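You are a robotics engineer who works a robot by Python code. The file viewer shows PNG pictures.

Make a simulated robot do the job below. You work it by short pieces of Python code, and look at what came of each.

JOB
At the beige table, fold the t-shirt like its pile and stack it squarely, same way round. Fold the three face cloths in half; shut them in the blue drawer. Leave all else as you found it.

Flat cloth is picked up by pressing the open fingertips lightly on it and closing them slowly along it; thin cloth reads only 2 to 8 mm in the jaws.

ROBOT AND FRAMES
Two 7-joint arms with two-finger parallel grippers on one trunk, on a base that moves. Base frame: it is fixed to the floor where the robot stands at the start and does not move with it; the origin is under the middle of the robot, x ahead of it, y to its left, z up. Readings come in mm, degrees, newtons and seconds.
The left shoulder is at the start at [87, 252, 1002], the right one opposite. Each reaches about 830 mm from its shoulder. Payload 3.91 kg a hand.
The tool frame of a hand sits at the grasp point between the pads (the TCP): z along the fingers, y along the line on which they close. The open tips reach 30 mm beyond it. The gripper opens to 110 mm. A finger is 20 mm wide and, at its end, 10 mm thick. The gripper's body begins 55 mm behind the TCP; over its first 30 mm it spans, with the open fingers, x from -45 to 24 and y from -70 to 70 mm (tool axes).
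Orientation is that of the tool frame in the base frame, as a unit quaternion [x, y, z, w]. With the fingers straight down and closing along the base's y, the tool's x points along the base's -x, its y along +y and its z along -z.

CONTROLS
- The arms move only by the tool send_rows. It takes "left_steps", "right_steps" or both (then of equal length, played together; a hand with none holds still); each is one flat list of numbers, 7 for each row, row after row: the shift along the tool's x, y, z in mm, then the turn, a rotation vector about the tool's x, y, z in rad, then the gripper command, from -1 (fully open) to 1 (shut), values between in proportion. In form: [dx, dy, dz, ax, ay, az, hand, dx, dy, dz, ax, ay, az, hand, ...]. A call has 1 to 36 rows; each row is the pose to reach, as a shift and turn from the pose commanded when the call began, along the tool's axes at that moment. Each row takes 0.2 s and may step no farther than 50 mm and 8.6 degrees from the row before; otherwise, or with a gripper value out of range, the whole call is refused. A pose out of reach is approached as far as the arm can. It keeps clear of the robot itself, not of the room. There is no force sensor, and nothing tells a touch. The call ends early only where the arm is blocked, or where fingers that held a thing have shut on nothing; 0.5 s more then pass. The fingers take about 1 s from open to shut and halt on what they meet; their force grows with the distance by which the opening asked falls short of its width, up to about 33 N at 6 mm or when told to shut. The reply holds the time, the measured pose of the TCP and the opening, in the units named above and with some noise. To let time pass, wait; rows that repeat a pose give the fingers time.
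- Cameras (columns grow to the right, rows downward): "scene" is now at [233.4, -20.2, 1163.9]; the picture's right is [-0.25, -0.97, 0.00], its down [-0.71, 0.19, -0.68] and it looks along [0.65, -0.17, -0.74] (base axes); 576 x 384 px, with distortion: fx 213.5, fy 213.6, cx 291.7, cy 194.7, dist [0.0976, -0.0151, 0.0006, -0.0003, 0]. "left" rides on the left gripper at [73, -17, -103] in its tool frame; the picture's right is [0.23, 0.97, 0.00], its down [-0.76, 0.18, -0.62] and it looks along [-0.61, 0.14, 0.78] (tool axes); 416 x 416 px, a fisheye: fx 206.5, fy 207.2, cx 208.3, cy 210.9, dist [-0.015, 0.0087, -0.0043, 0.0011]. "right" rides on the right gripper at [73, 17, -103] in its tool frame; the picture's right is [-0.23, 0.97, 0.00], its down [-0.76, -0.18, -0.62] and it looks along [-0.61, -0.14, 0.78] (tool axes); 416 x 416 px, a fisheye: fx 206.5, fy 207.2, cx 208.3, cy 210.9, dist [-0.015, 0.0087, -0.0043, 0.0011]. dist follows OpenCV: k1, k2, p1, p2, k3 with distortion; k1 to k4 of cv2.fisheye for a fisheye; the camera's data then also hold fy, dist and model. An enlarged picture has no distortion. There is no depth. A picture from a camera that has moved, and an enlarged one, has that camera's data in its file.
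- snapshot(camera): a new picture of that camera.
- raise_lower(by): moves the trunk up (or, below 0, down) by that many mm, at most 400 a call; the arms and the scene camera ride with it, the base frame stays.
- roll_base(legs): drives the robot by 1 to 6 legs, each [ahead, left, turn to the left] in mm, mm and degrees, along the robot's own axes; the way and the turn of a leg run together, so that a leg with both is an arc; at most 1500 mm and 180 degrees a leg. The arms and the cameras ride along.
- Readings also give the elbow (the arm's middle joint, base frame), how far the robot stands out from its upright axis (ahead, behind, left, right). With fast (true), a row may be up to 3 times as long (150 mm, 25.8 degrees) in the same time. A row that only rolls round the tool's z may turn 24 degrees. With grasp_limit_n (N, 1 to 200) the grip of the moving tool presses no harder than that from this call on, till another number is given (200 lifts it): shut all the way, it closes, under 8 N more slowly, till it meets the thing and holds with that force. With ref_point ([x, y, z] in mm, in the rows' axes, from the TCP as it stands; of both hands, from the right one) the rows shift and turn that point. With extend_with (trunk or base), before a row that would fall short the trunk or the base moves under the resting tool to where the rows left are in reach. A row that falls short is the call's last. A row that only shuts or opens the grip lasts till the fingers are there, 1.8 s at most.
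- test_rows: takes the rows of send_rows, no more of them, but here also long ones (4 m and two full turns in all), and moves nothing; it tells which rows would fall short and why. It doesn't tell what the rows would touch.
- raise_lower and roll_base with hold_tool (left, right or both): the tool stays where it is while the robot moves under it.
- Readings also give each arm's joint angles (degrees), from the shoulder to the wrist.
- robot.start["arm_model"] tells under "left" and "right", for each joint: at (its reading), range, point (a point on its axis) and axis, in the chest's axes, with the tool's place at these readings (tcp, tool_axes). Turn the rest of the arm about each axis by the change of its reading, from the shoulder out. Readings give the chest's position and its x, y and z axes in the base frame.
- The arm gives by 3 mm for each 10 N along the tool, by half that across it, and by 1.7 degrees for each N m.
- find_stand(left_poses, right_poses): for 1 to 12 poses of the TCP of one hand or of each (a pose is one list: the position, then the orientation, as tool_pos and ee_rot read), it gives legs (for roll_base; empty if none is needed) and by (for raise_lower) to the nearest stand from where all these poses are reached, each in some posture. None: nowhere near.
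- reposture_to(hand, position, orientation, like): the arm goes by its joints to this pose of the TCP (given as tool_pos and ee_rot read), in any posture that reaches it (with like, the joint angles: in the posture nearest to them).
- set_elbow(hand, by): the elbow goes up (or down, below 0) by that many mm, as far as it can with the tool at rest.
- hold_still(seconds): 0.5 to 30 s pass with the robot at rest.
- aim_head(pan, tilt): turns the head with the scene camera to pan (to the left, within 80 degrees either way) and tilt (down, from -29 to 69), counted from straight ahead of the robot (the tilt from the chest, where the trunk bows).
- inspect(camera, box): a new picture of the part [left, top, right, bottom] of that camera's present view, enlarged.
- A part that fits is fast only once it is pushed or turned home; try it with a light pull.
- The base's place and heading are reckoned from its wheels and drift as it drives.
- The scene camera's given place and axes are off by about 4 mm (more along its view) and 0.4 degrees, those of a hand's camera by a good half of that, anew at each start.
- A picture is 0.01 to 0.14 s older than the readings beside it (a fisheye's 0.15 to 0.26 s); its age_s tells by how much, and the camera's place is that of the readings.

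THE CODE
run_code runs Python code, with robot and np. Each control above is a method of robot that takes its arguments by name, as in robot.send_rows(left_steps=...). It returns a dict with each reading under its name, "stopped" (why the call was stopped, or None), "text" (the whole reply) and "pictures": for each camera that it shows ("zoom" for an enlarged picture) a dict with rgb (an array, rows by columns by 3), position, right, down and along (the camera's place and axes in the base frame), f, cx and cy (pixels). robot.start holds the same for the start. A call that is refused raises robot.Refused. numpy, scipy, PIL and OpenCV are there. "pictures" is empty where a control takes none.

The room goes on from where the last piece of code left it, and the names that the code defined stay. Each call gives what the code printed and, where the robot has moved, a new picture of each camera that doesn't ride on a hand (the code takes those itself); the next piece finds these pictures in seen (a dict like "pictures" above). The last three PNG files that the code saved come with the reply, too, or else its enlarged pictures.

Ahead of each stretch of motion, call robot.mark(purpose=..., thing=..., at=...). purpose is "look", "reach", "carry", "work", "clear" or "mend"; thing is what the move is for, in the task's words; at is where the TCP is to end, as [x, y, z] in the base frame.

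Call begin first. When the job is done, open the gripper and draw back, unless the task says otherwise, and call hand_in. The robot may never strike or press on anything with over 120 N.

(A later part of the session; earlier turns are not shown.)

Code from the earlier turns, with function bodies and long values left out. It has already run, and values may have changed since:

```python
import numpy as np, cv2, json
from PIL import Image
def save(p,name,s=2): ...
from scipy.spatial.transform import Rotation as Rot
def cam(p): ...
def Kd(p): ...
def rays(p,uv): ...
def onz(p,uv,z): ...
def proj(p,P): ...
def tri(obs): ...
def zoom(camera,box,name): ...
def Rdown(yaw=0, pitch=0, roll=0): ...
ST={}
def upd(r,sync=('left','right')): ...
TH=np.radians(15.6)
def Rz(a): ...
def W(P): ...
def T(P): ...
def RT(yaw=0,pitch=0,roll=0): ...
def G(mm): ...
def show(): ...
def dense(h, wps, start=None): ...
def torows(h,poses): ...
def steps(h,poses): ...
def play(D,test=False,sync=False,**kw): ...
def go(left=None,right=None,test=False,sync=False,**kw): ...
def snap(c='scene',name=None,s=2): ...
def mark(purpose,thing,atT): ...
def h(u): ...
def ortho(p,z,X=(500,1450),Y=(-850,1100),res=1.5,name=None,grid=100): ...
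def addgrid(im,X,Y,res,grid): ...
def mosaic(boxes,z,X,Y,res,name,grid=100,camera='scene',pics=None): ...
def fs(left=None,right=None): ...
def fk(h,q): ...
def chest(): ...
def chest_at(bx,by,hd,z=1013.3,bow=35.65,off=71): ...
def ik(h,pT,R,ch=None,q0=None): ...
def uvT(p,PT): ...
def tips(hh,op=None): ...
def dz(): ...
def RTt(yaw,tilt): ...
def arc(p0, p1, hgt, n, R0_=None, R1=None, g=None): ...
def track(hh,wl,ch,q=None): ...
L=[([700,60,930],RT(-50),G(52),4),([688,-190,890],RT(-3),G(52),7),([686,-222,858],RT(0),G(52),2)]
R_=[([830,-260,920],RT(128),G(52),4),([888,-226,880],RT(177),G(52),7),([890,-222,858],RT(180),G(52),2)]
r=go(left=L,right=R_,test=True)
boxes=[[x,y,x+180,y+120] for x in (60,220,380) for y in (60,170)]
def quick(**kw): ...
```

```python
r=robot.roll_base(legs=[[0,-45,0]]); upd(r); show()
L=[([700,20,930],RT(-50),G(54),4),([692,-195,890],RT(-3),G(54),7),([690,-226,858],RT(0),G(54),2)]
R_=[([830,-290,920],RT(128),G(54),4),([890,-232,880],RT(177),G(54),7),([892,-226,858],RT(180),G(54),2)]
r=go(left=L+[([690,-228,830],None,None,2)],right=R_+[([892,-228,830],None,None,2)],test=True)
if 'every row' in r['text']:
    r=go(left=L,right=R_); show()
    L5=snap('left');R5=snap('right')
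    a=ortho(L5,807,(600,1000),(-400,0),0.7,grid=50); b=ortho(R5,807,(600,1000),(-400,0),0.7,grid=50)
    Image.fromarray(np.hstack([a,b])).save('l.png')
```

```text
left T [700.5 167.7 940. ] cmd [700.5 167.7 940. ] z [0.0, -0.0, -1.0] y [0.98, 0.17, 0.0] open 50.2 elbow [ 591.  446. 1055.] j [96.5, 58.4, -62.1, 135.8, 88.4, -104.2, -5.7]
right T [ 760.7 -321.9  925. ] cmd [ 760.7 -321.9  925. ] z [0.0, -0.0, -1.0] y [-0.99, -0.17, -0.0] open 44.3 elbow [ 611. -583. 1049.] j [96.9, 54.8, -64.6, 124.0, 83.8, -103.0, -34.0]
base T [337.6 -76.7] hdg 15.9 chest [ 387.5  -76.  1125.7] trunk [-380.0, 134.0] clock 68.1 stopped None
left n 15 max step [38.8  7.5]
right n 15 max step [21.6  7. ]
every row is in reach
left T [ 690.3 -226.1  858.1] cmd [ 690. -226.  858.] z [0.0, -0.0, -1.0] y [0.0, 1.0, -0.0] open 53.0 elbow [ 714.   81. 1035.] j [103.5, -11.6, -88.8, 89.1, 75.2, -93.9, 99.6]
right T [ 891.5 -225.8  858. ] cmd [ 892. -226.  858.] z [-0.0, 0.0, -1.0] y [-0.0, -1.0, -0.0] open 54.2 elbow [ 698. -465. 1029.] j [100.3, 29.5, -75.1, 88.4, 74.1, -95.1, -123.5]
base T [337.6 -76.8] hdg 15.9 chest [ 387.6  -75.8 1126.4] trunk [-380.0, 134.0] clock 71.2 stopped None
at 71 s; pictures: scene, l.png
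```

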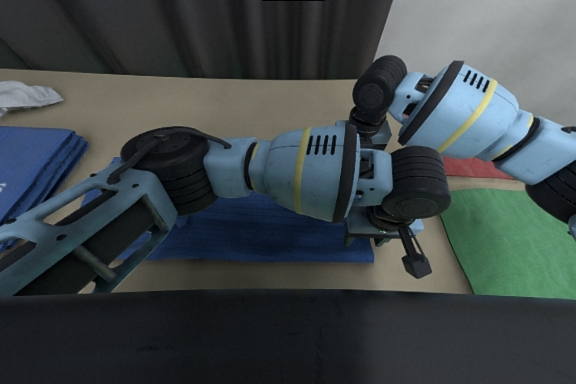

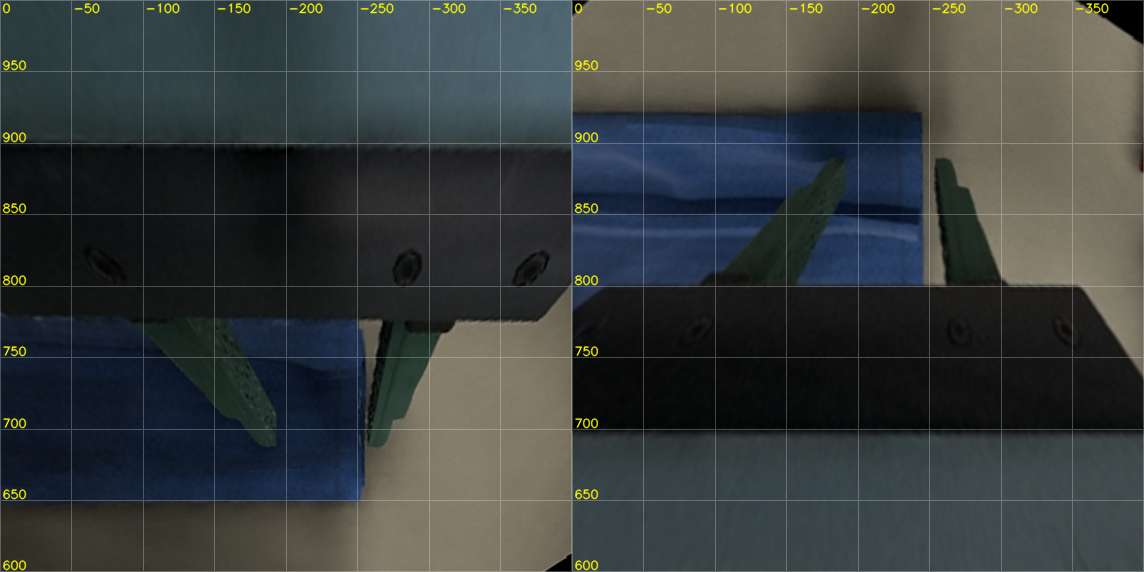

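```python
r=go(left=[([686,-231,842],None,None,2),([686,-231,832],None,None,2)],right=[([887,-222,842],None,None,2),([887,-222,830.5],None,None,2)]); print(dz())
r=go(left=[([686,-213,832.5],None,1,10),(None,None,1,1)],right=[([887,-204,831],None,1,10),(None,None,1,1)]); print(dz(),r['stopped'])
L5=snap('left');R5=snap('right')
a=zoom('left',[140,110,280,250],'z1.png');b=zoom('right',[140,110,280,250],'z2.png')
```

```text
{'left': ([686.1, -231.2, 835.0], [0.1, -0.2, 3.0], 53.2), 'right': ([886.7, -221.3, 834.5], [-0.3, 0.7, 4.0], 54.1)}
{'left': ([686.2, -213.4, 835.3], [0.2, -0.4, 2.8], 4.8), 'right': ([887.3, -203.8, 834.8], [0.3, 0.2, 3.8], 6.2)} None
at 80 s; pictures: scene, z1.png, z2.png
```

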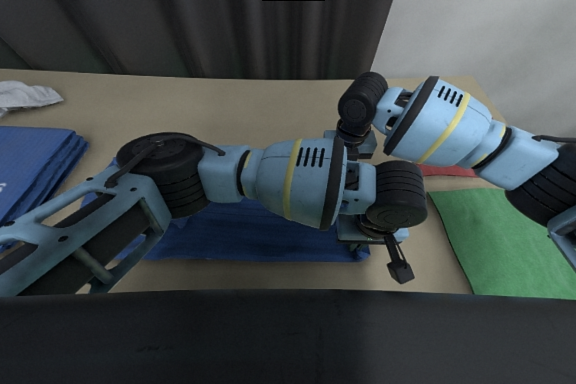

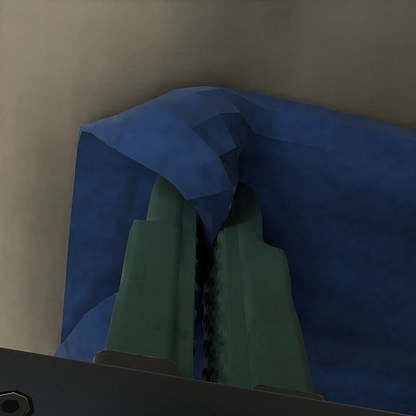

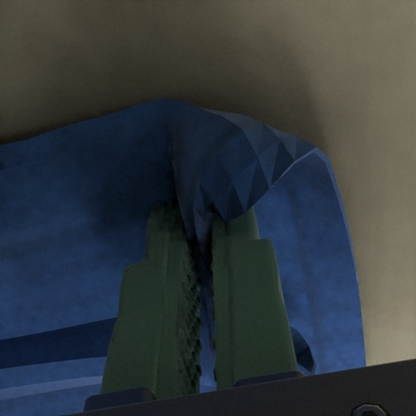

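```python
mark('work','t-shirt: fold the hem onto the shoulders',[686,-110,955])
r=go(left=[([686,-210,850],None,None,2),([686,-175,905],None,None,3),([686,-112,958],None,None,4)],right=[([887,-201,850],None,None,2),([887,-166,905],None,None,3),([887,-103,958],None,None,4)]); print(dz(),r['stopped'])
L5=snap('left');R5=snap('right')
Image.fromarray(np.hstack([L5['rgb'],R5['rgb']])).resize((1664,832),Image.LANCZOS).save('l.png')
```

```text
{'left': ([686.3, -111.7, 958.6], [0.3, 0.3, 0.6], 4.7), 'right': ([886.5, -102.4, 958.5], [-0.5, 0.6, 0.5], 4.9)} None
at 83 s; pictures: scene, l.png
```

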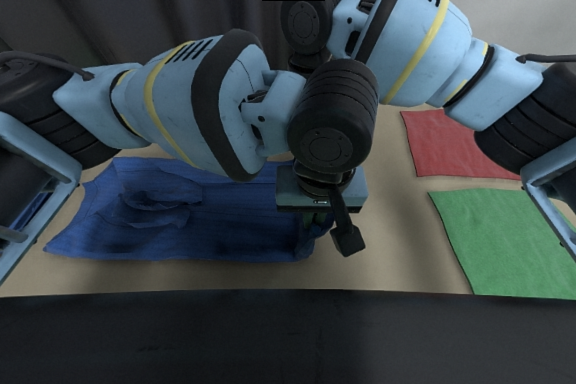

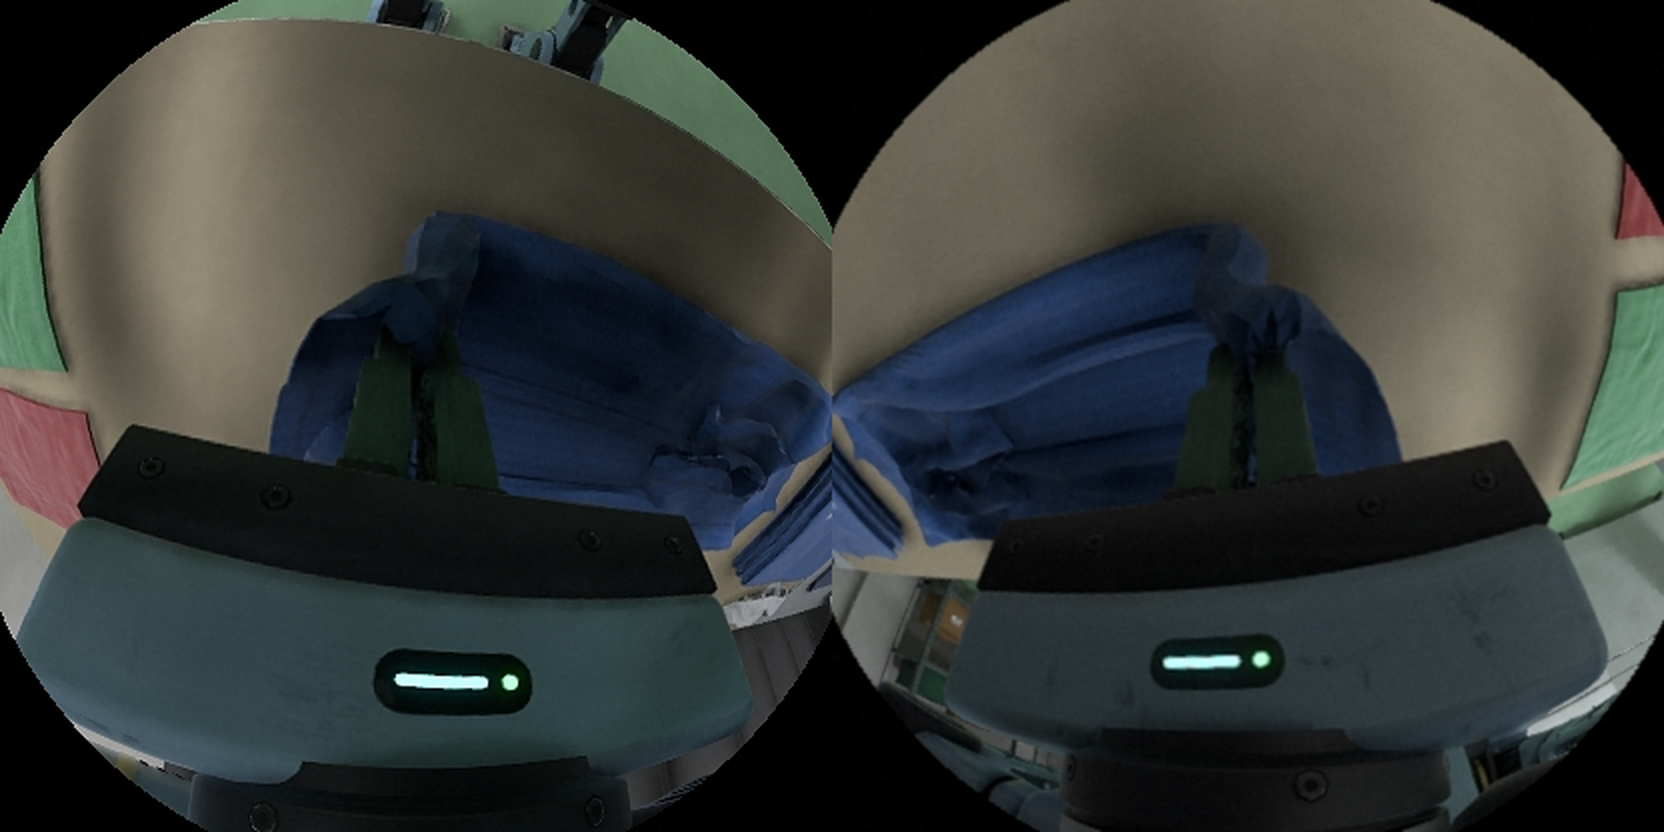

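```python
a=zoom('scene',[260,190,368,262],'z1.png');b=zoom('left',[110,80,290,260],'z2.png');b=zoom('right',[130,80,310,260],'z3.png')
```

```text
at 83 s; pictures: z1.png, z2.png, z3.png
```

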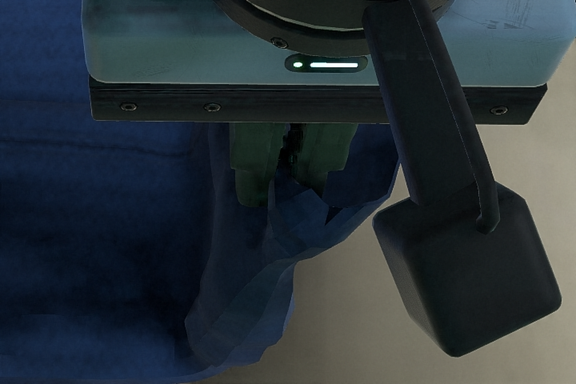

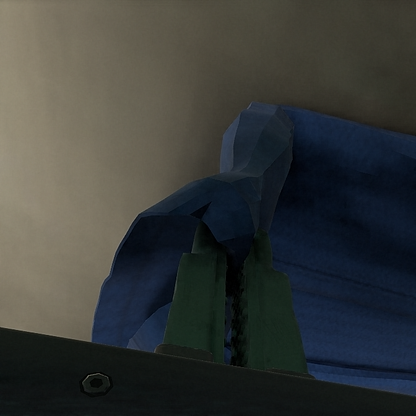

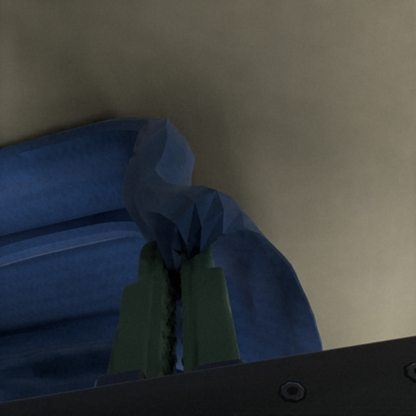

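```python
mark('work','t-shirt: fold the hem onto the shoulders',[686,265,958])
r=robot.roll_base(legs=[[0,372,0]]); upd(r); show()
L5=snap('left');R5=snap('right')
Image.fromarray(np.hstack([L5['rgb'],R5['rgb']])).resize((1664,832),Image.LANCZOS).save('l.png')
M=mosaic(boxes,812,(500,1200),(-200,900),1.0,'o.png')
```

```text
left T [685.8 253.5 958.5] cmd [685.8 253.5 958.5] z [-0.0, -0.0, -1.0] y [-0.0, 1.0, -0.0] open 4.7 elbow [ 738.  554. 1099.] j [114.7, 7.0, -81.0, 112.9, 89.9, -99.1, 105.5]
right T [886.  262.5 958.3] cmd [886.  262.5 958.3] z [0.0, -0.0, -1.0] y [-0.0, -1.0, 0.0] open 4.9 elbow [ 737.   -2. 1093.] j [113.2, 12.0, -76.5, 79.3, 82.4, -101.2, -113.8]
base T [338.9 287. ] hdg 15.7 chest [ 387.3  290.3 1125.8] trunk [-381.0, 134.0] clock 86.6 stopped None
at 87 s; pictures: scene, l.png, o.png
```

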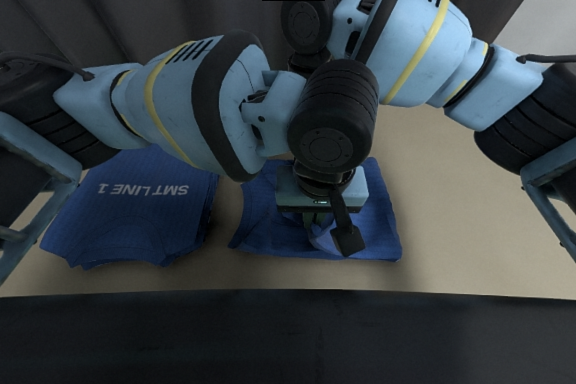

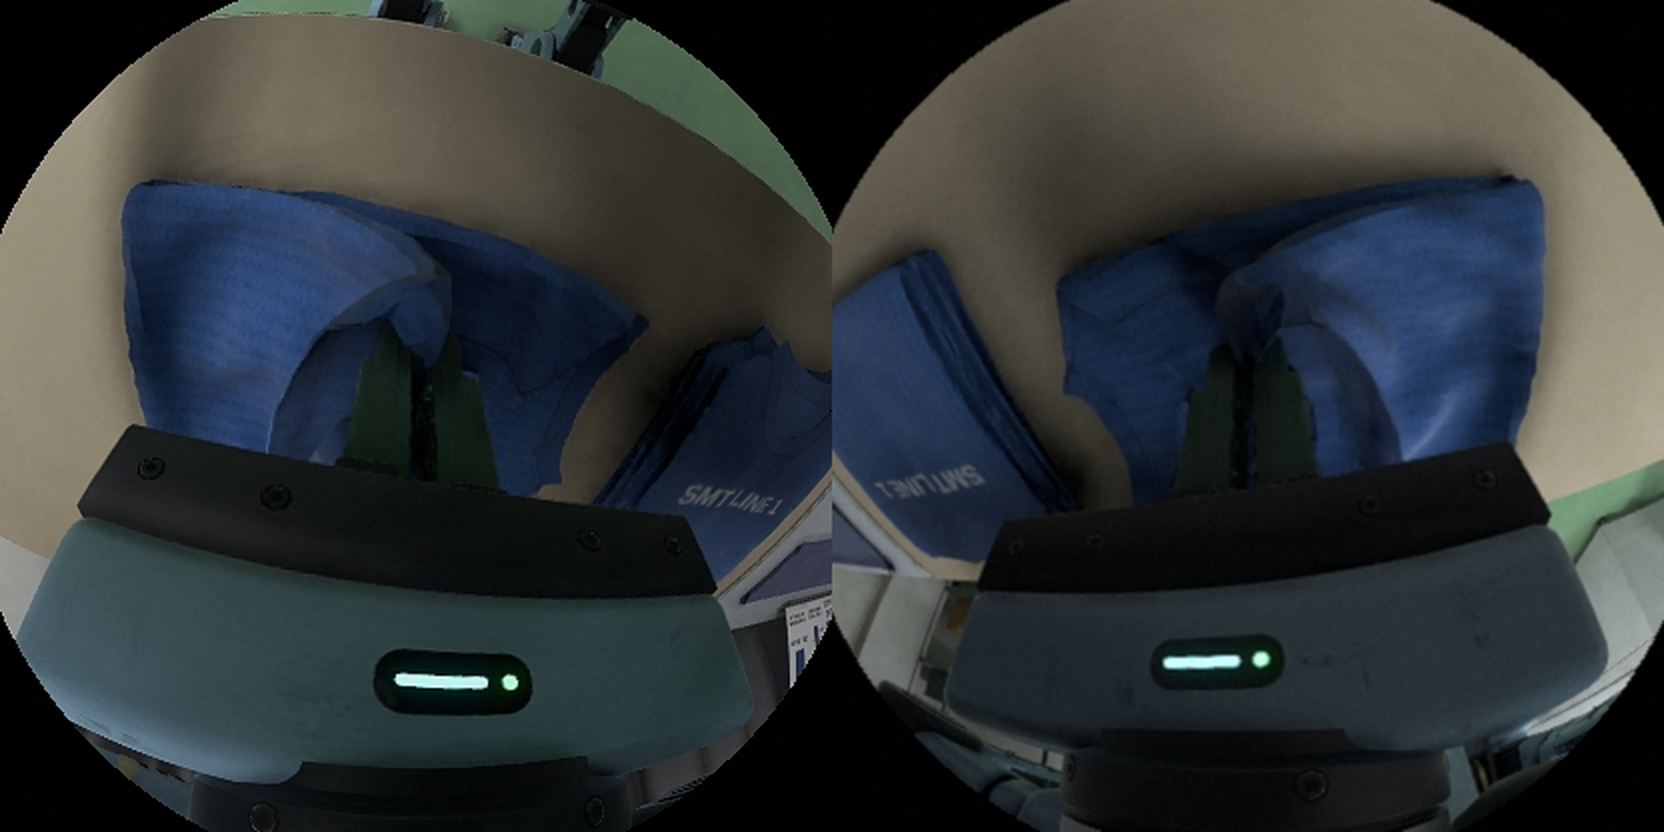

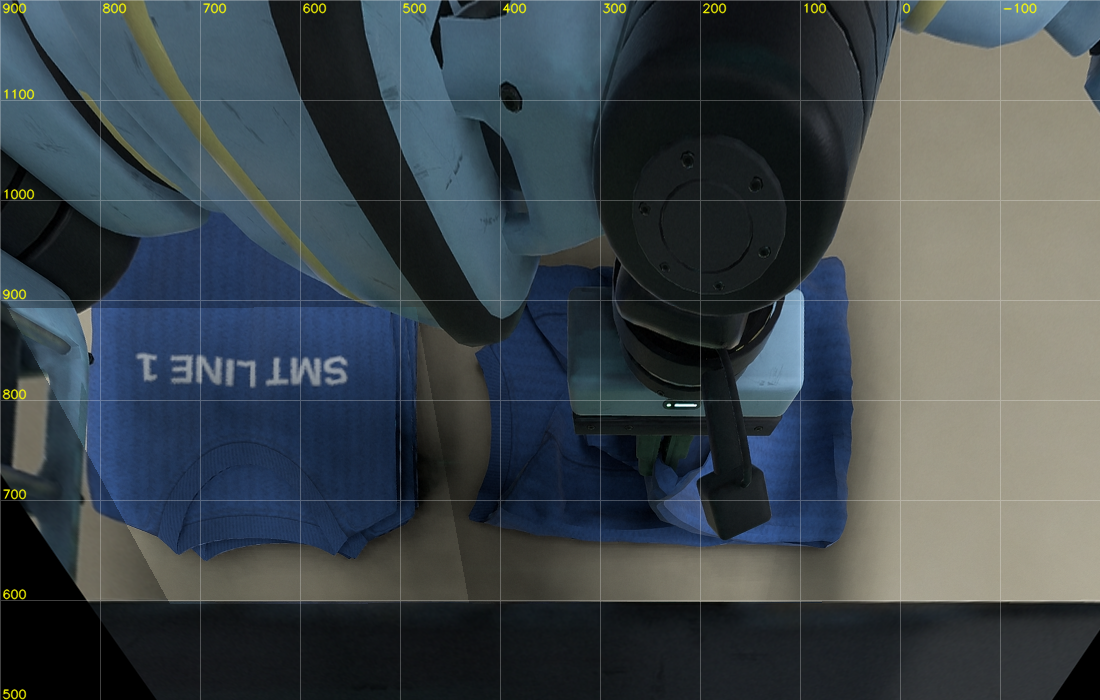

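```python
mark('work','t-shirt: fold the hem onto the shoulders',[688,335,868])
r=go(left=[([687,300,920],None,None,3),([688,335,868],None,None,4)],right=[([889,307,920],None,None,3),([891,342,868],None,None,4)]); print(dz(),r['stopped'])
L5=snap('left');R5=snap('right')
a=ortho(L5,812,(600,1000),(0,500),0.7,grid=50); b=ortho(R5,812,(600,1000),(0,500),0.7,grid=50)
Image.fromarray(np.hstack([a,b])).save('l.png')
M=mosaic(boxes,812,(500,1200),(-200,900),1.0,'o.png')
```

```text
{'left': ([687.5, 334.0, 867.5], [-0.5, -1.0, -0.5], 4.7), 'right': ([891.1, 340.9, 868.3], [0.1, -1.1, 0.3], 4.9)} None
at 90 s; pictures: scene, l.png, o.png
```

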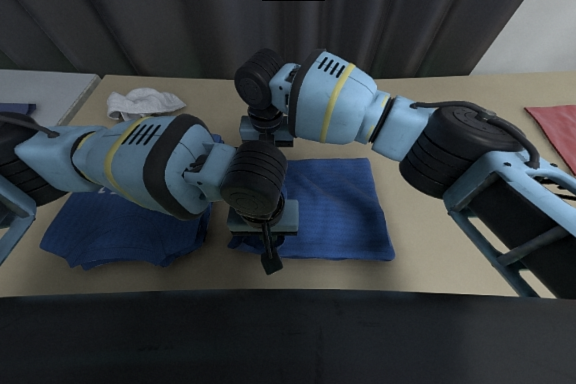

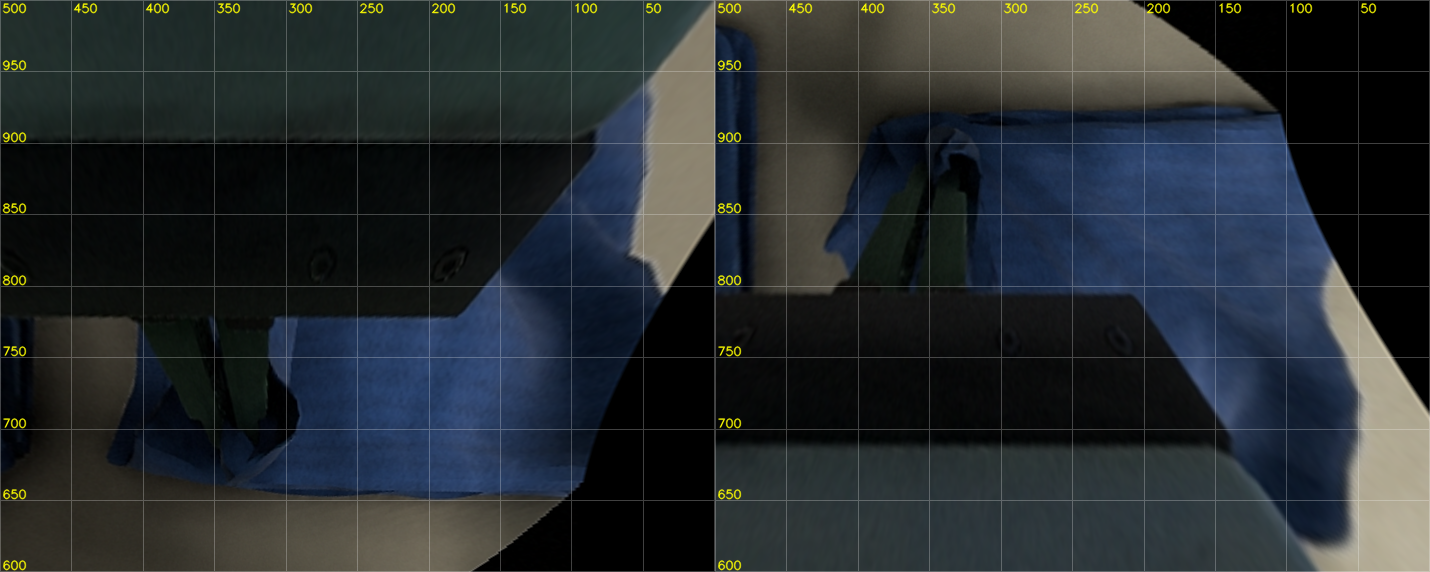

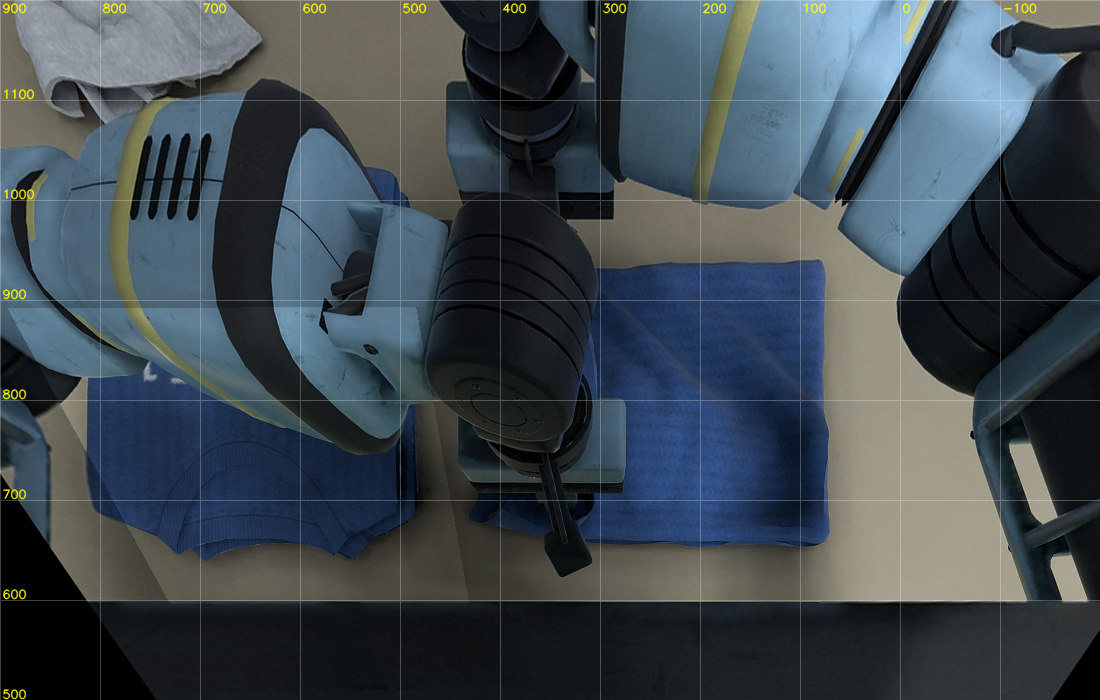

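```python
a=zoom('left',[90,70,330,310],'z1.png');b=zoom('right',[90,70,330,310],'z2.png')
```

```text
at 94 s; pictures: z1.png, z2.png
```

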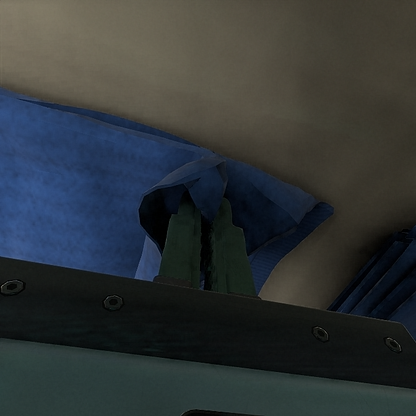

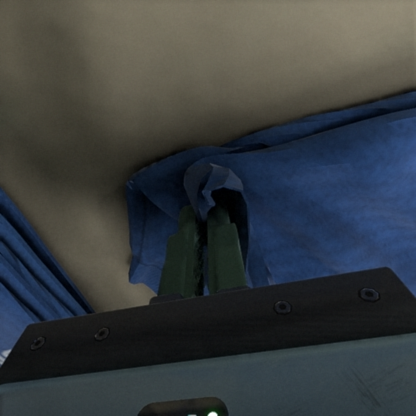

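```python
mark('clear','t-shirt hem',[690,370,905])
r=go(left=[([688,341,858],None,1,2),([688,358,858],None,G(36),3),([689,372,880],None,G(45),2),([690,365,910],None,G(60),2)],right=[([891,348,858],None,1,2),([891,365,858],None,G(36),3),([890,378,880],None,G(45),2),([888,368,910],None,G(60),2)]); print(dz(),r['stopped'])
L5=snap('left');R5=snap('right')
Image.fromarray(np.hstack([L5['rgb'],R5['rgb']])).resize((1664,832),Image.LANCZOS).save('l.png')
a=ortho(L5,815,(600,1000),(0,500),0.7,grid=50); b=ortho(R5,815,(600,1000),(0,500),0.7,grid=50)
Image.fromarray(np.hstack([a,b])).save('o.png')
```

```text
{'left': ([689.8, 363.8, 910.2], [-0.2, -1.2, 0.2], 60.0), 'right': ([888.2, 366.7, 910.2], [0.2, -1.3, 0.2], 60.4)} None
at 96 s; pictures: scene, l.png, o.png
```

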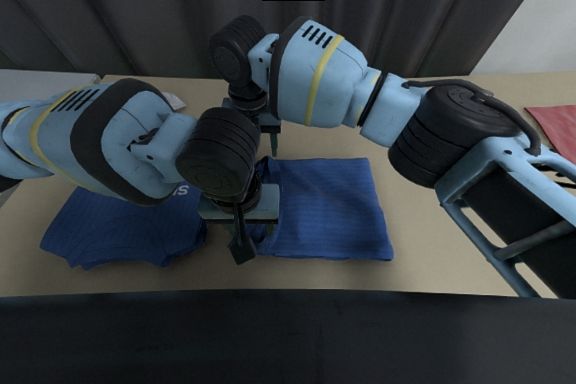

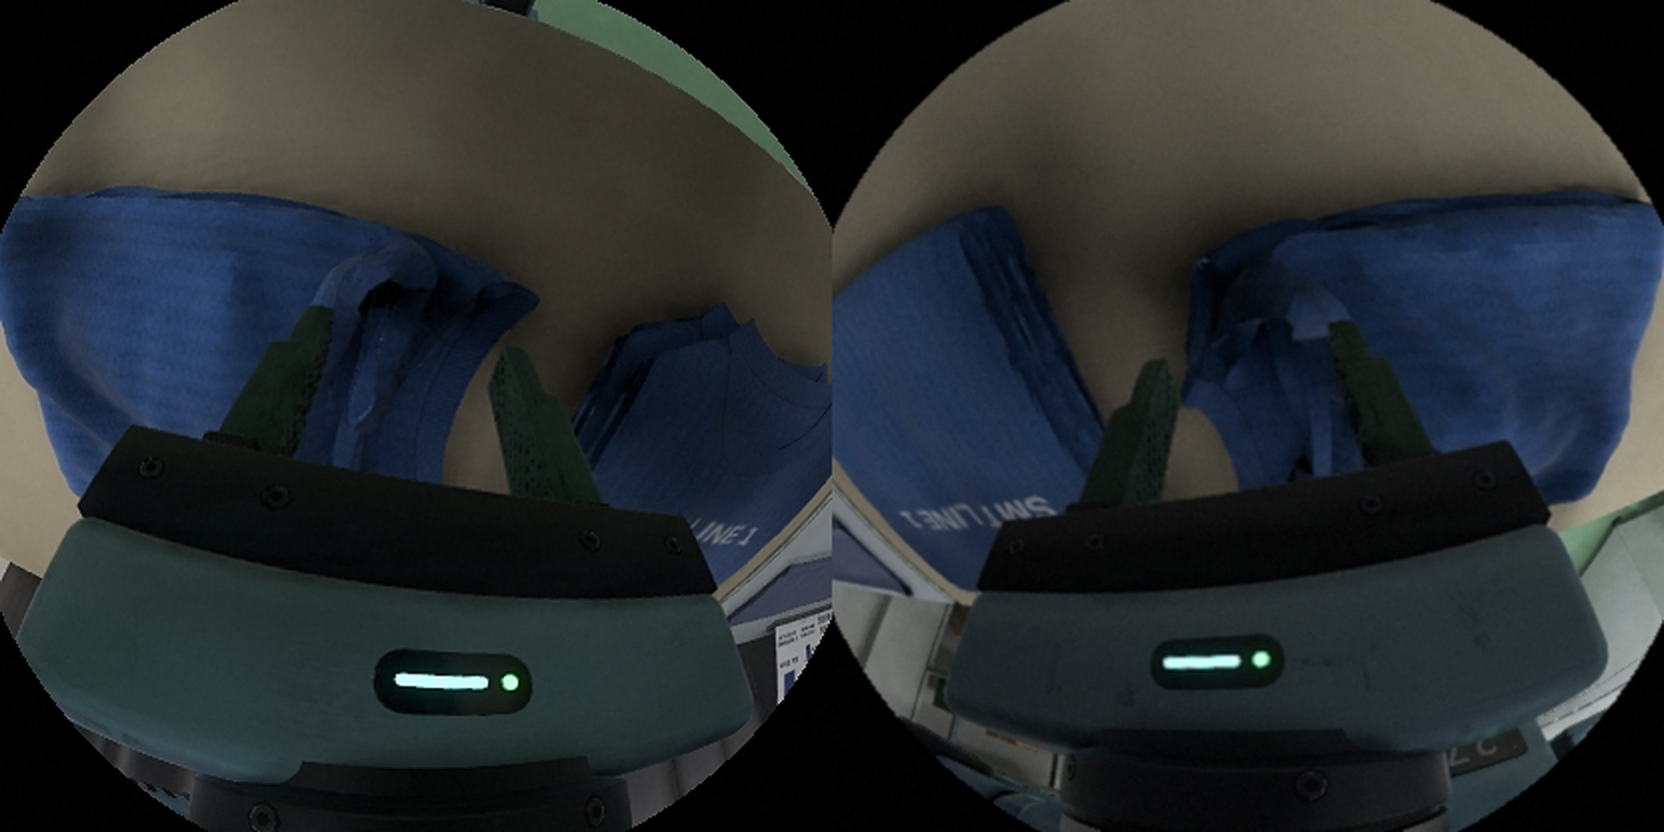

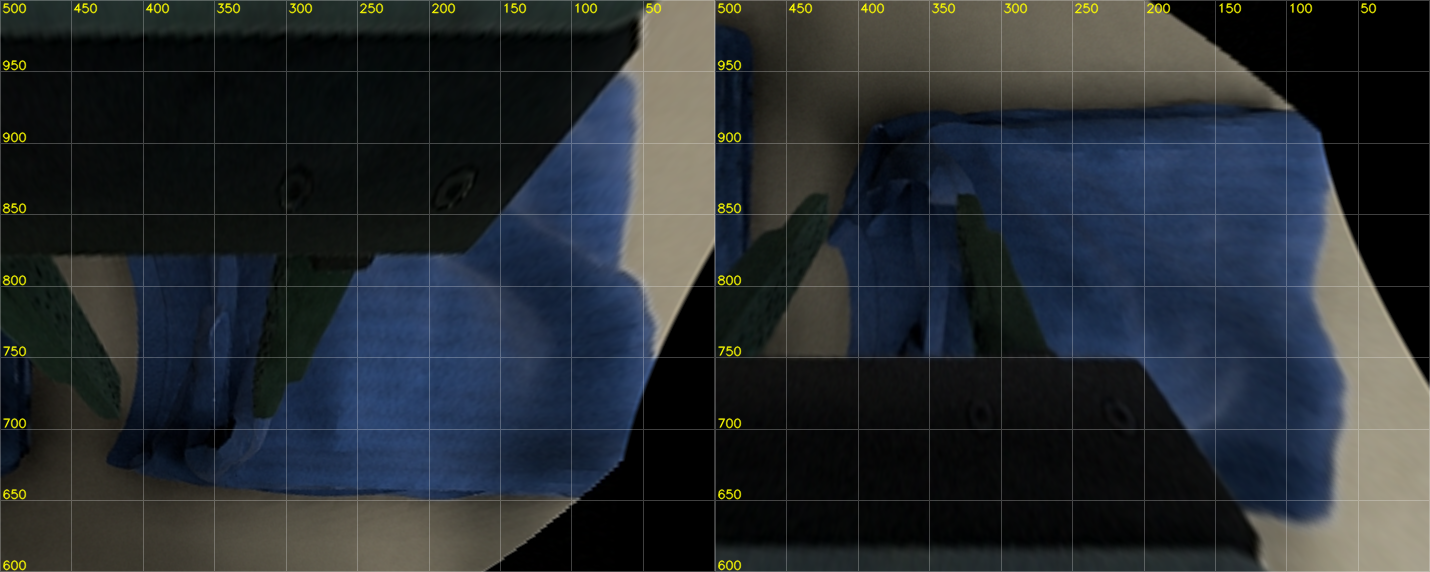

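```python
def RTx(yaw,lean): # lean>0: top of the hand toward +Y
    return Rz(TH)*Rot.from_euler('x',-lean,degrees=True)*Rdown(yaw)
L=[([694,356,880],None,G(110),3),([695,356,849],None,G(110),2),([695,396,850],RTx(0,4),G(56),6)]
R_=[([888,352,880],None,G(110),3),([888,352,847],None,G(110),2),([888,381,848],RTx(180,4),G(54),6)]
r=go(left=L+[([695,396,834],None,None,2)],right=R_+[([888,381,833],None,None,2)],test=True)
if 'every row' in r['text']:
    mark('work','t-shirt: smooth the hem forward',[695,396,850])
    r=go(left=L,right=R_); print(dz(),r['stopped'])
    L5=snap('left');R5=snap('right')
    a=robot.inspect(camera='left',box=[90,70,330,310])['pictures']['zoom'];b=robot.inspect(camera='right',box=[90,70,330,310])['pictures']['zoom']
    Image.fromarray(np.hstack([a['rgb'],b['rgb']])).resize((1664,832),Image.LANCZOS).point(lambda v:min(255,int(255*(v/255)**0.7))).save('l.png')
```

```text
left n 13 max step [18.6  0.6]
right n 13 max step [19.7  0.6]
every row is in reach
{'left': ([694.8, 394.8, 850.1], [-0.2, -1.2, 0.1], 55.7), 'right': ([887.9, 379.6, 848.1], [-0.1, -1.4, 0.1], 53.5)} None
at 99 s; pictures: scene, l.png
```

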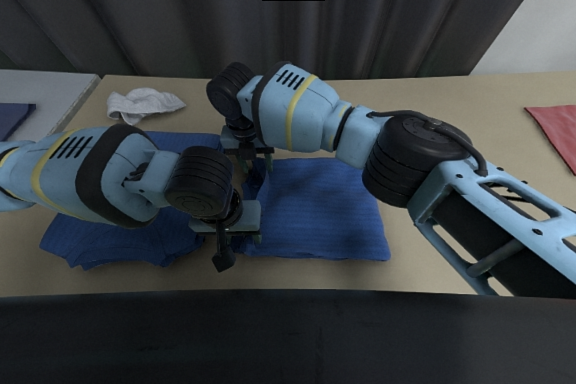

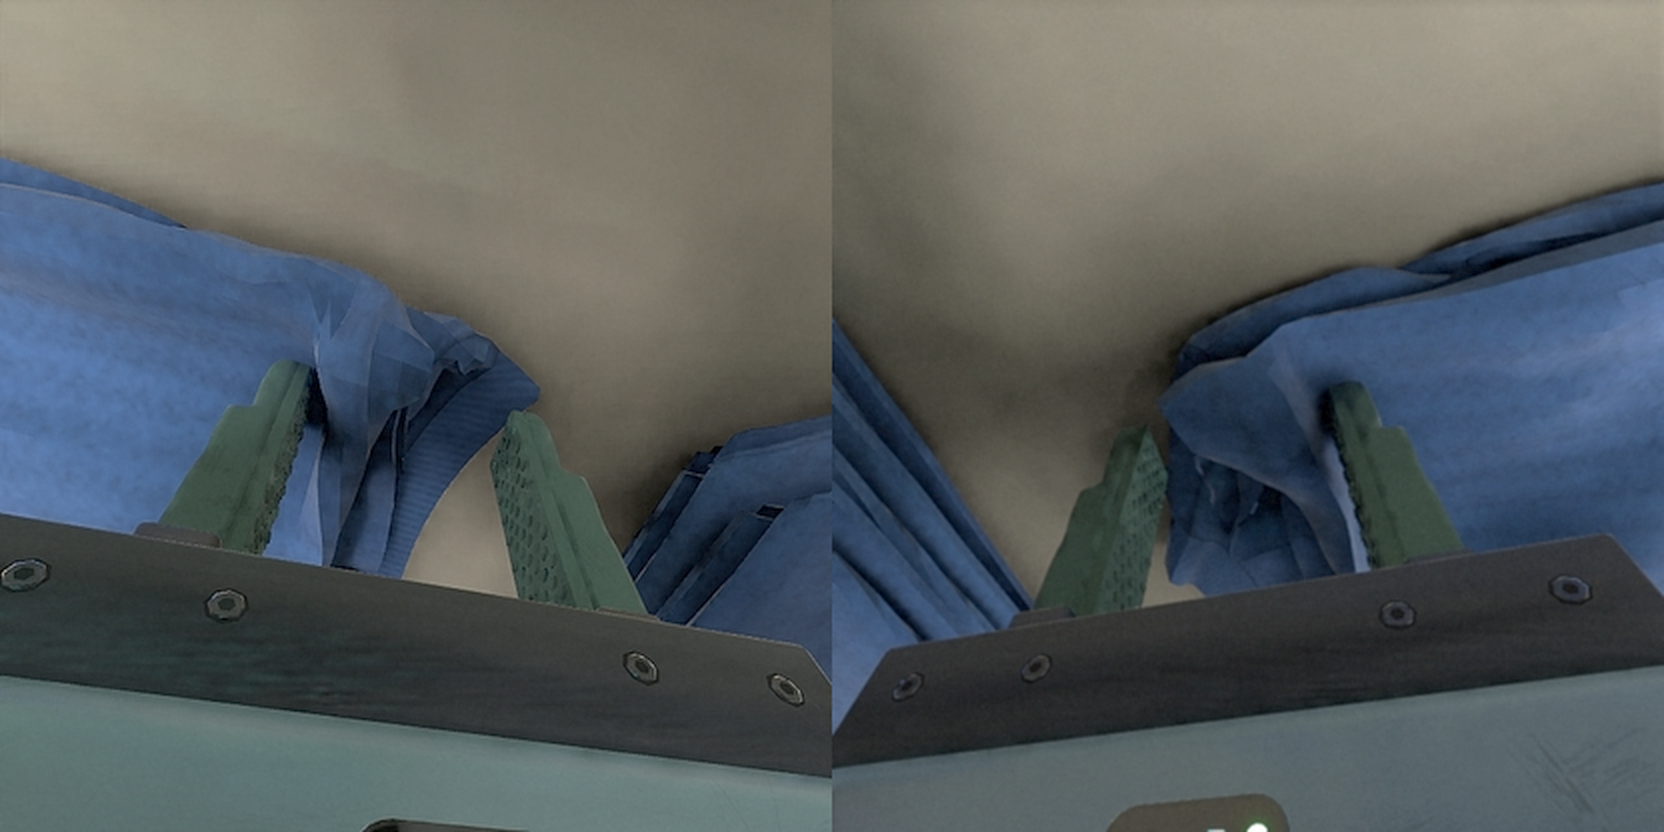

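```python
mark('reach','folded t-shirt at its shoulders',[690,398,838])
r=go(left=[([690,400,844],None,G(60),2),([690,400,834],None,G(60),2)],right=[([890,381,843],None,G(54),2),([890,381,833],None,G(54),2)]); print(dz())
def hz(name='l.png',box=[90,70,330,310]):
    a=robot.inspect(camera='left',box=box)['pictures']['zoom'];b=robot.inspect(camera='right',box=box)['pictures']['zoom']
    Image.fromarray(np.hstack([a['rgb'],b['rgb']])).resize((1498,749),Image.LANCZOS).point(lambda v:min(255,int(255*(v/255)**0.7))).save(name)
hz()
```

```text
{'left': ([689.9, 398.5, 837.8], [-0.1, -1.5, 3.8], 59.8), 'right': ([890.2, 379.7, 836.4], [0.2, -1.3, 3.4], 53.8)}
at 101 s; pictures: scene, l.png
```

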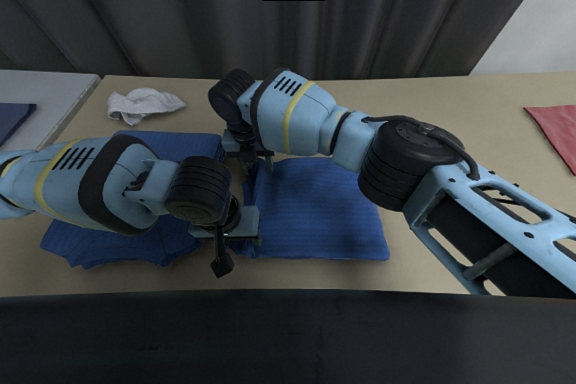

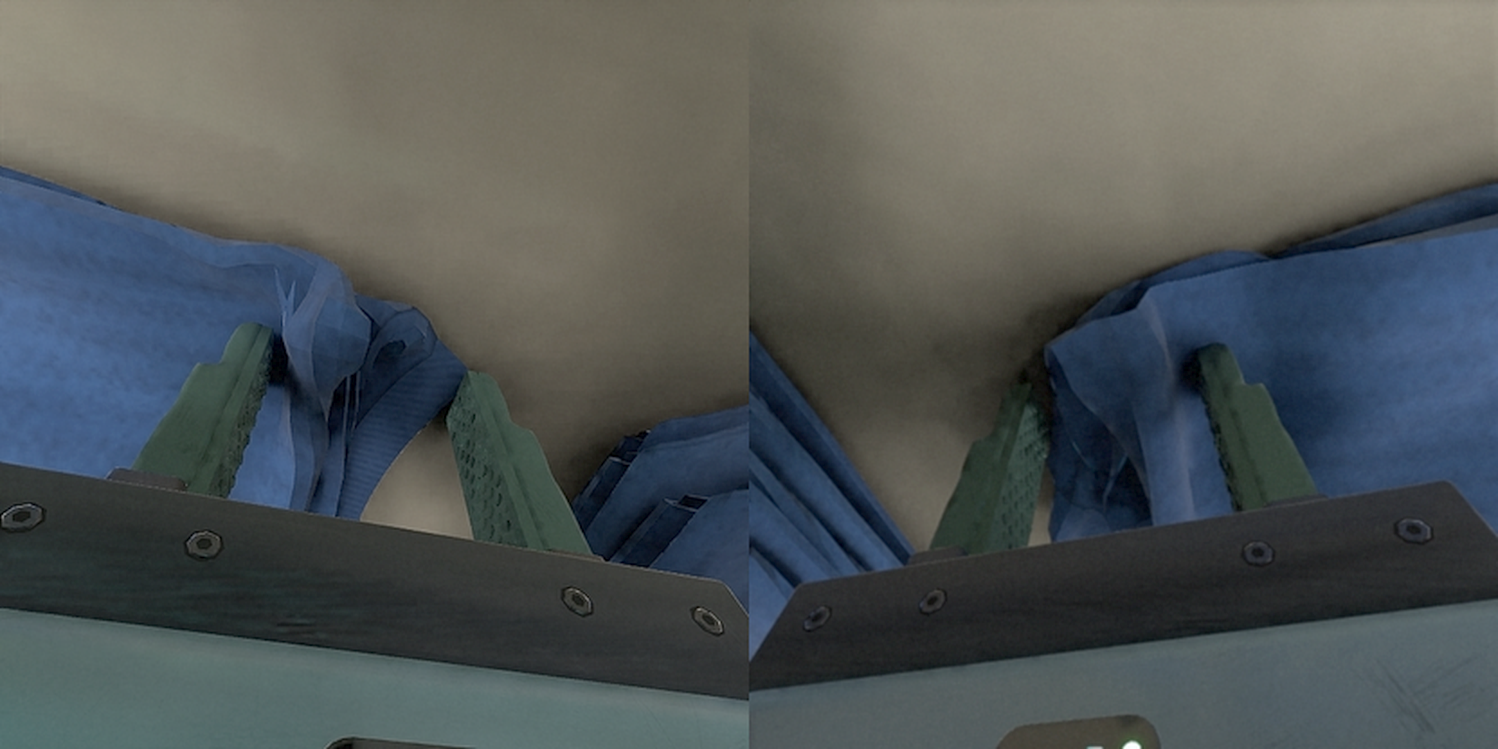

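```python
L=[([690,401,834],RTx(0,7.5),G(60),1),([690,390,833],RTx(0,11),G(8),10),(None,None,1,1),(None,None,1,1)]
R_=[([890,382,832.5],RTx(180,7.5),G(54),1),([890,372,831.5],RTx(180,11),G(8),10),(None,None,1,1),(None,None,1,1)]
r=go(left=L,right=R_,test=True)
if 'every row' in r['text']:
    r=go(left=L,right=R_); print(dz(),r['stopped']); hz()
```

```text
left n 13 max step [1.6 3.5]
right n 13 max step [1.5 3.5]
every row is in reach
{'left': ([689.6, 388.3, 837.9], [-0.4, -1.7, 4.9], 7.9), 'right': ([889.3, 371.4, 836.8], [-0.7, -0.6, 5.3], 8.3)} None
at 108 s; pictures: scene, l.png
```

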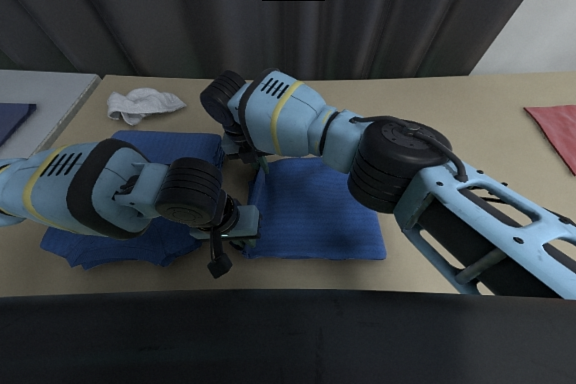

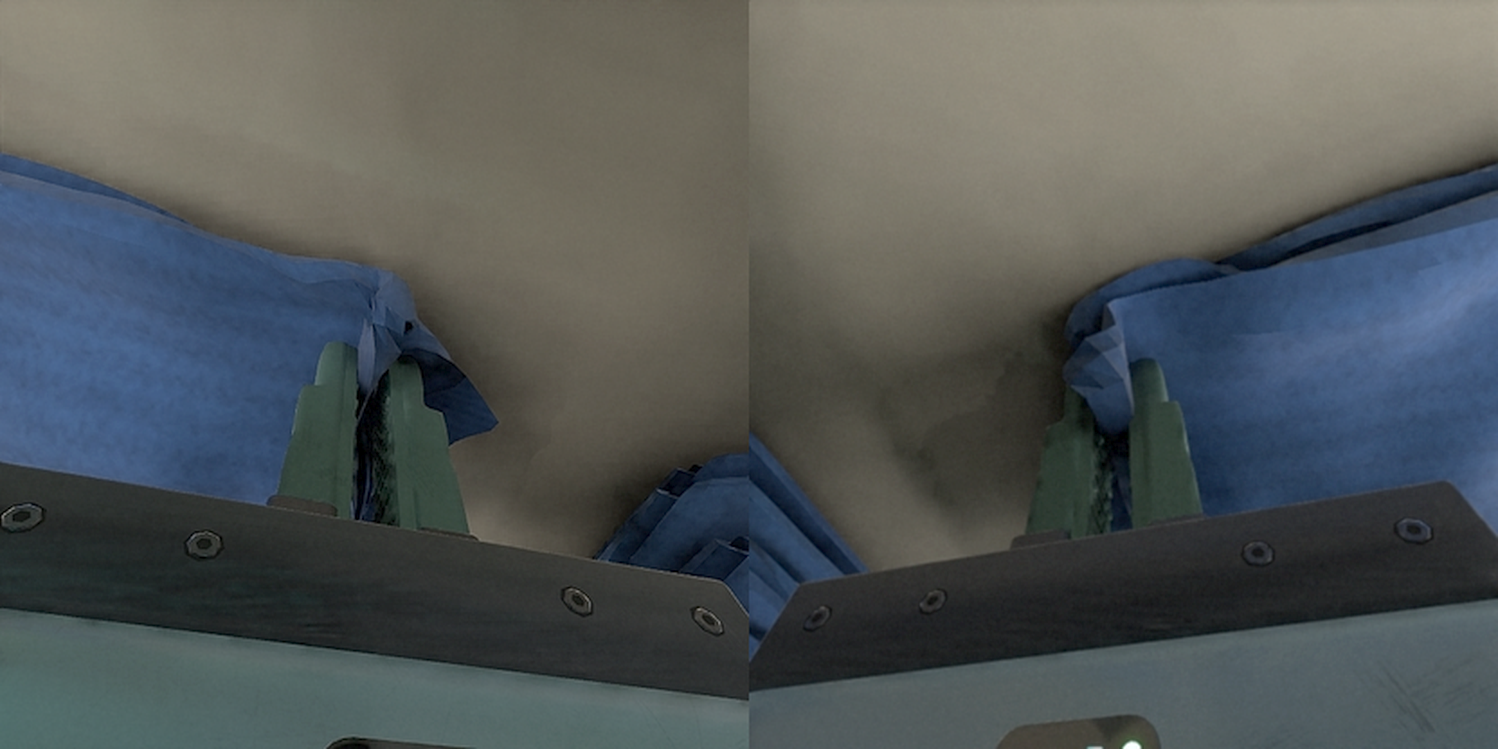

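```python
mark('carry','folded t-shirt',[690,370,905])
r=go(left=[([690,388,850],RTx(0,9),None,2),([691,370,905],RTx(0,2),None,4)],right=[([890,371,849],RTx(180,9),None,2),([889,353,905],RTx(180,2),None,4)]); print(dz(),r['stopped']); hz(box=[60,40,360,340])
a=zoom('scene',[200,200,320,280],'z1.png')
```

```text
{'left': ([690.5, 369.2, 905.6], [-0.5, -0.8, 0.6], 6.7), 'right': ([888.6, 352.1, 904.9], [-0.4, -0.9, -0.1], 7.4)} None
at 110 s; pictures: scene, l.png, z1.png
```

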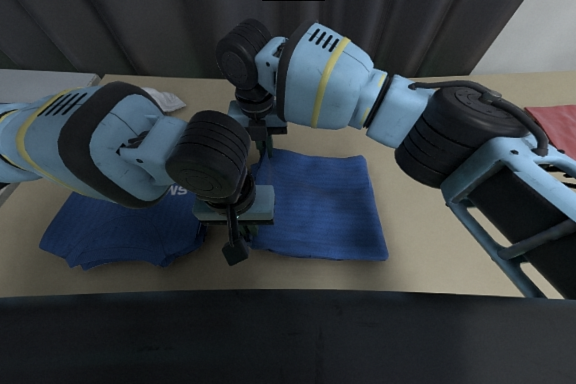

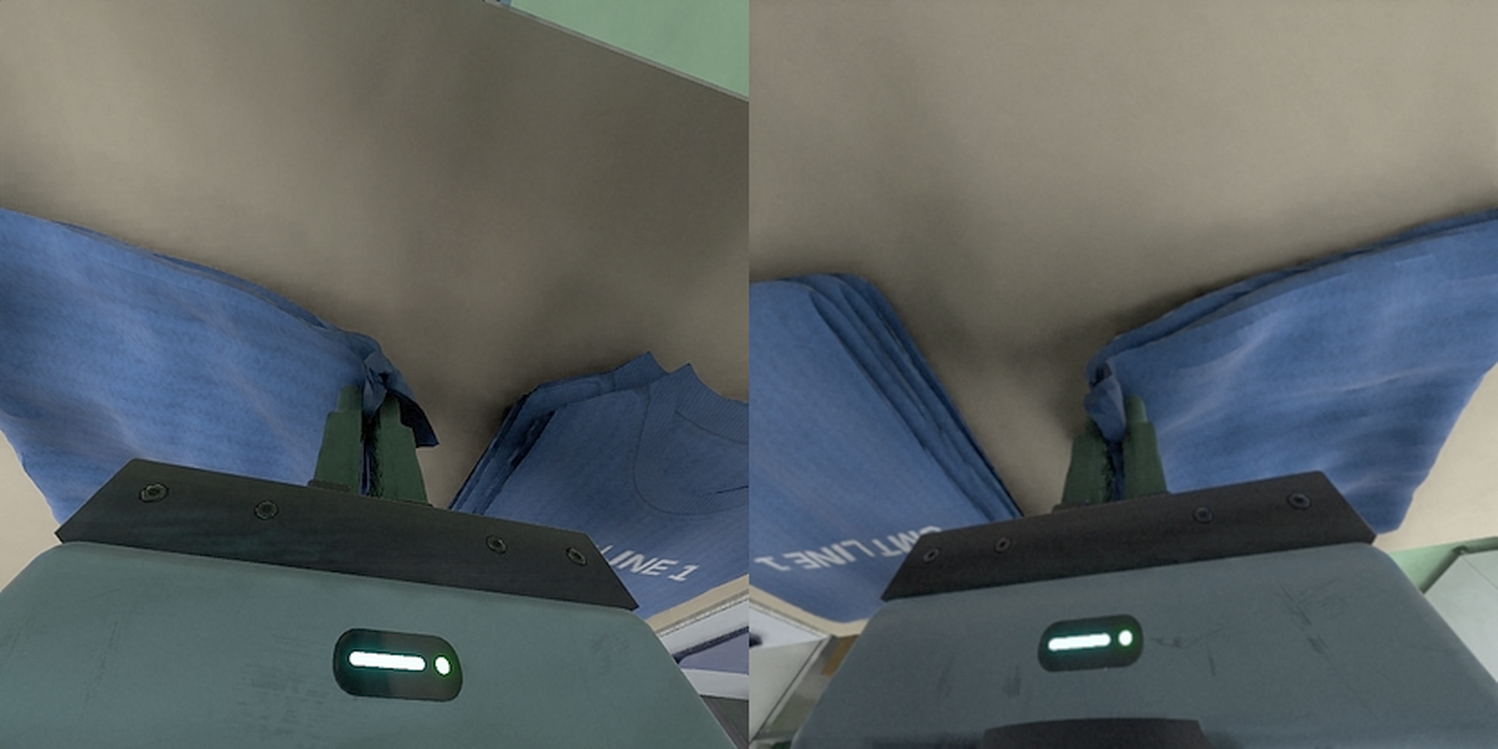

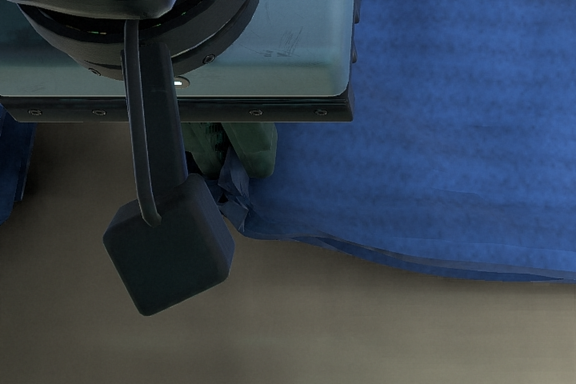

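```python
mark('carry','folded t-shirt',[690,370,1035])
r=robot.raise_lower(by=130); upd(r); show(); print(ST['chest axes'])
def pair(c,ang,tilt,dzl=0,half=99.0,stag=0.):
    # c: middle between the fingertips; ang: 0 = hands one behind the other, -90 = side by side; tilt: fingers lean away from the robot
    Rr=Rot.from_euler('z',ang,degrees=True); out=[]
    for s,yaw in((1,0),(-1,180)):
        tip=np.array(c,float)+Rr.apply([-s*half,s*stag/2,0])+[0,0,s*dzl/2]
        Rl=Rr*Rot.from_euler('x',tilt,degrees=True)*Rdown(yaw)
        out.append((tip-Rl.apply([0,0,30]),Rz(TH)*Rl))
    return out
def pw(lst):
    L=[];R_=[]
    for a,n in lst:
        L.append((a[0][0],a[0][1],None,n)); R_.append((a[1][0],a[1][1],None,n))
    return L,R_
print([ (Rz(-TH)*x[1]).apply([0,0,1]).round(2).tolist() for x in pair([800,300,1180],-90,40)])
by=T([*ST['robot x, y, heading'][:2],0])[1]
seq=[(pair([792,345,1070],-2,2,8,stag=9),3),(pair([800,325,1130],-12,8,15,stag=2),3)]+[(pair([800+(k+1)*14,325-(k+1)*(325-by)/6,1130+55*min(1,(k+1)/3)],-12-13*(k+1),8+5*(k+1),16),2) for k in range(6)]
L,R_=pw(seq); r=go(left=L,right=R_,test=True)
```

```text
left T [ 691.7  368.9 1032.3] cmd [ 691.7  368.9 1032.3] z [-0.0, -0.03, -1.0] y [0.0, 1.0, -0.03] open 6.7 elbow [ 634.  673. 1165.] j [79.0, 28.2, -75.5, 116.6, 77.5, -100.0, 84.8]
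right T [ 889.1  352.1 1032.1] cmd [ 889.1  352.1 1032.1] z [-0.0, -0.04, -1.0] y [0.0, -1.0, 0.04] open 7.4 elbow [ 649.  166. 1210.] j [86.3, -18.0, -61.4, 29.7, 55.1, -96.9, -136.8]
base T [338.9 286.7] hdg 15.7 chest [ 323.8  289.1 1260. ] trunk [-511.0, 4.0] clock 112.6 stopped None
[[0.9533, 0.2691, -0.1371], [-0.2717, 0.9624, -0.0001], [0.1319, 0.0373, 0.9906]]
[[0.64, 0.0, -0.77], [0.64, 0.0, -0.77]]
left n 18 max step [25.7  7. ]
right n 18 max step [24.  7.]
every row is in reach
at 113 s; pictures: scene
```

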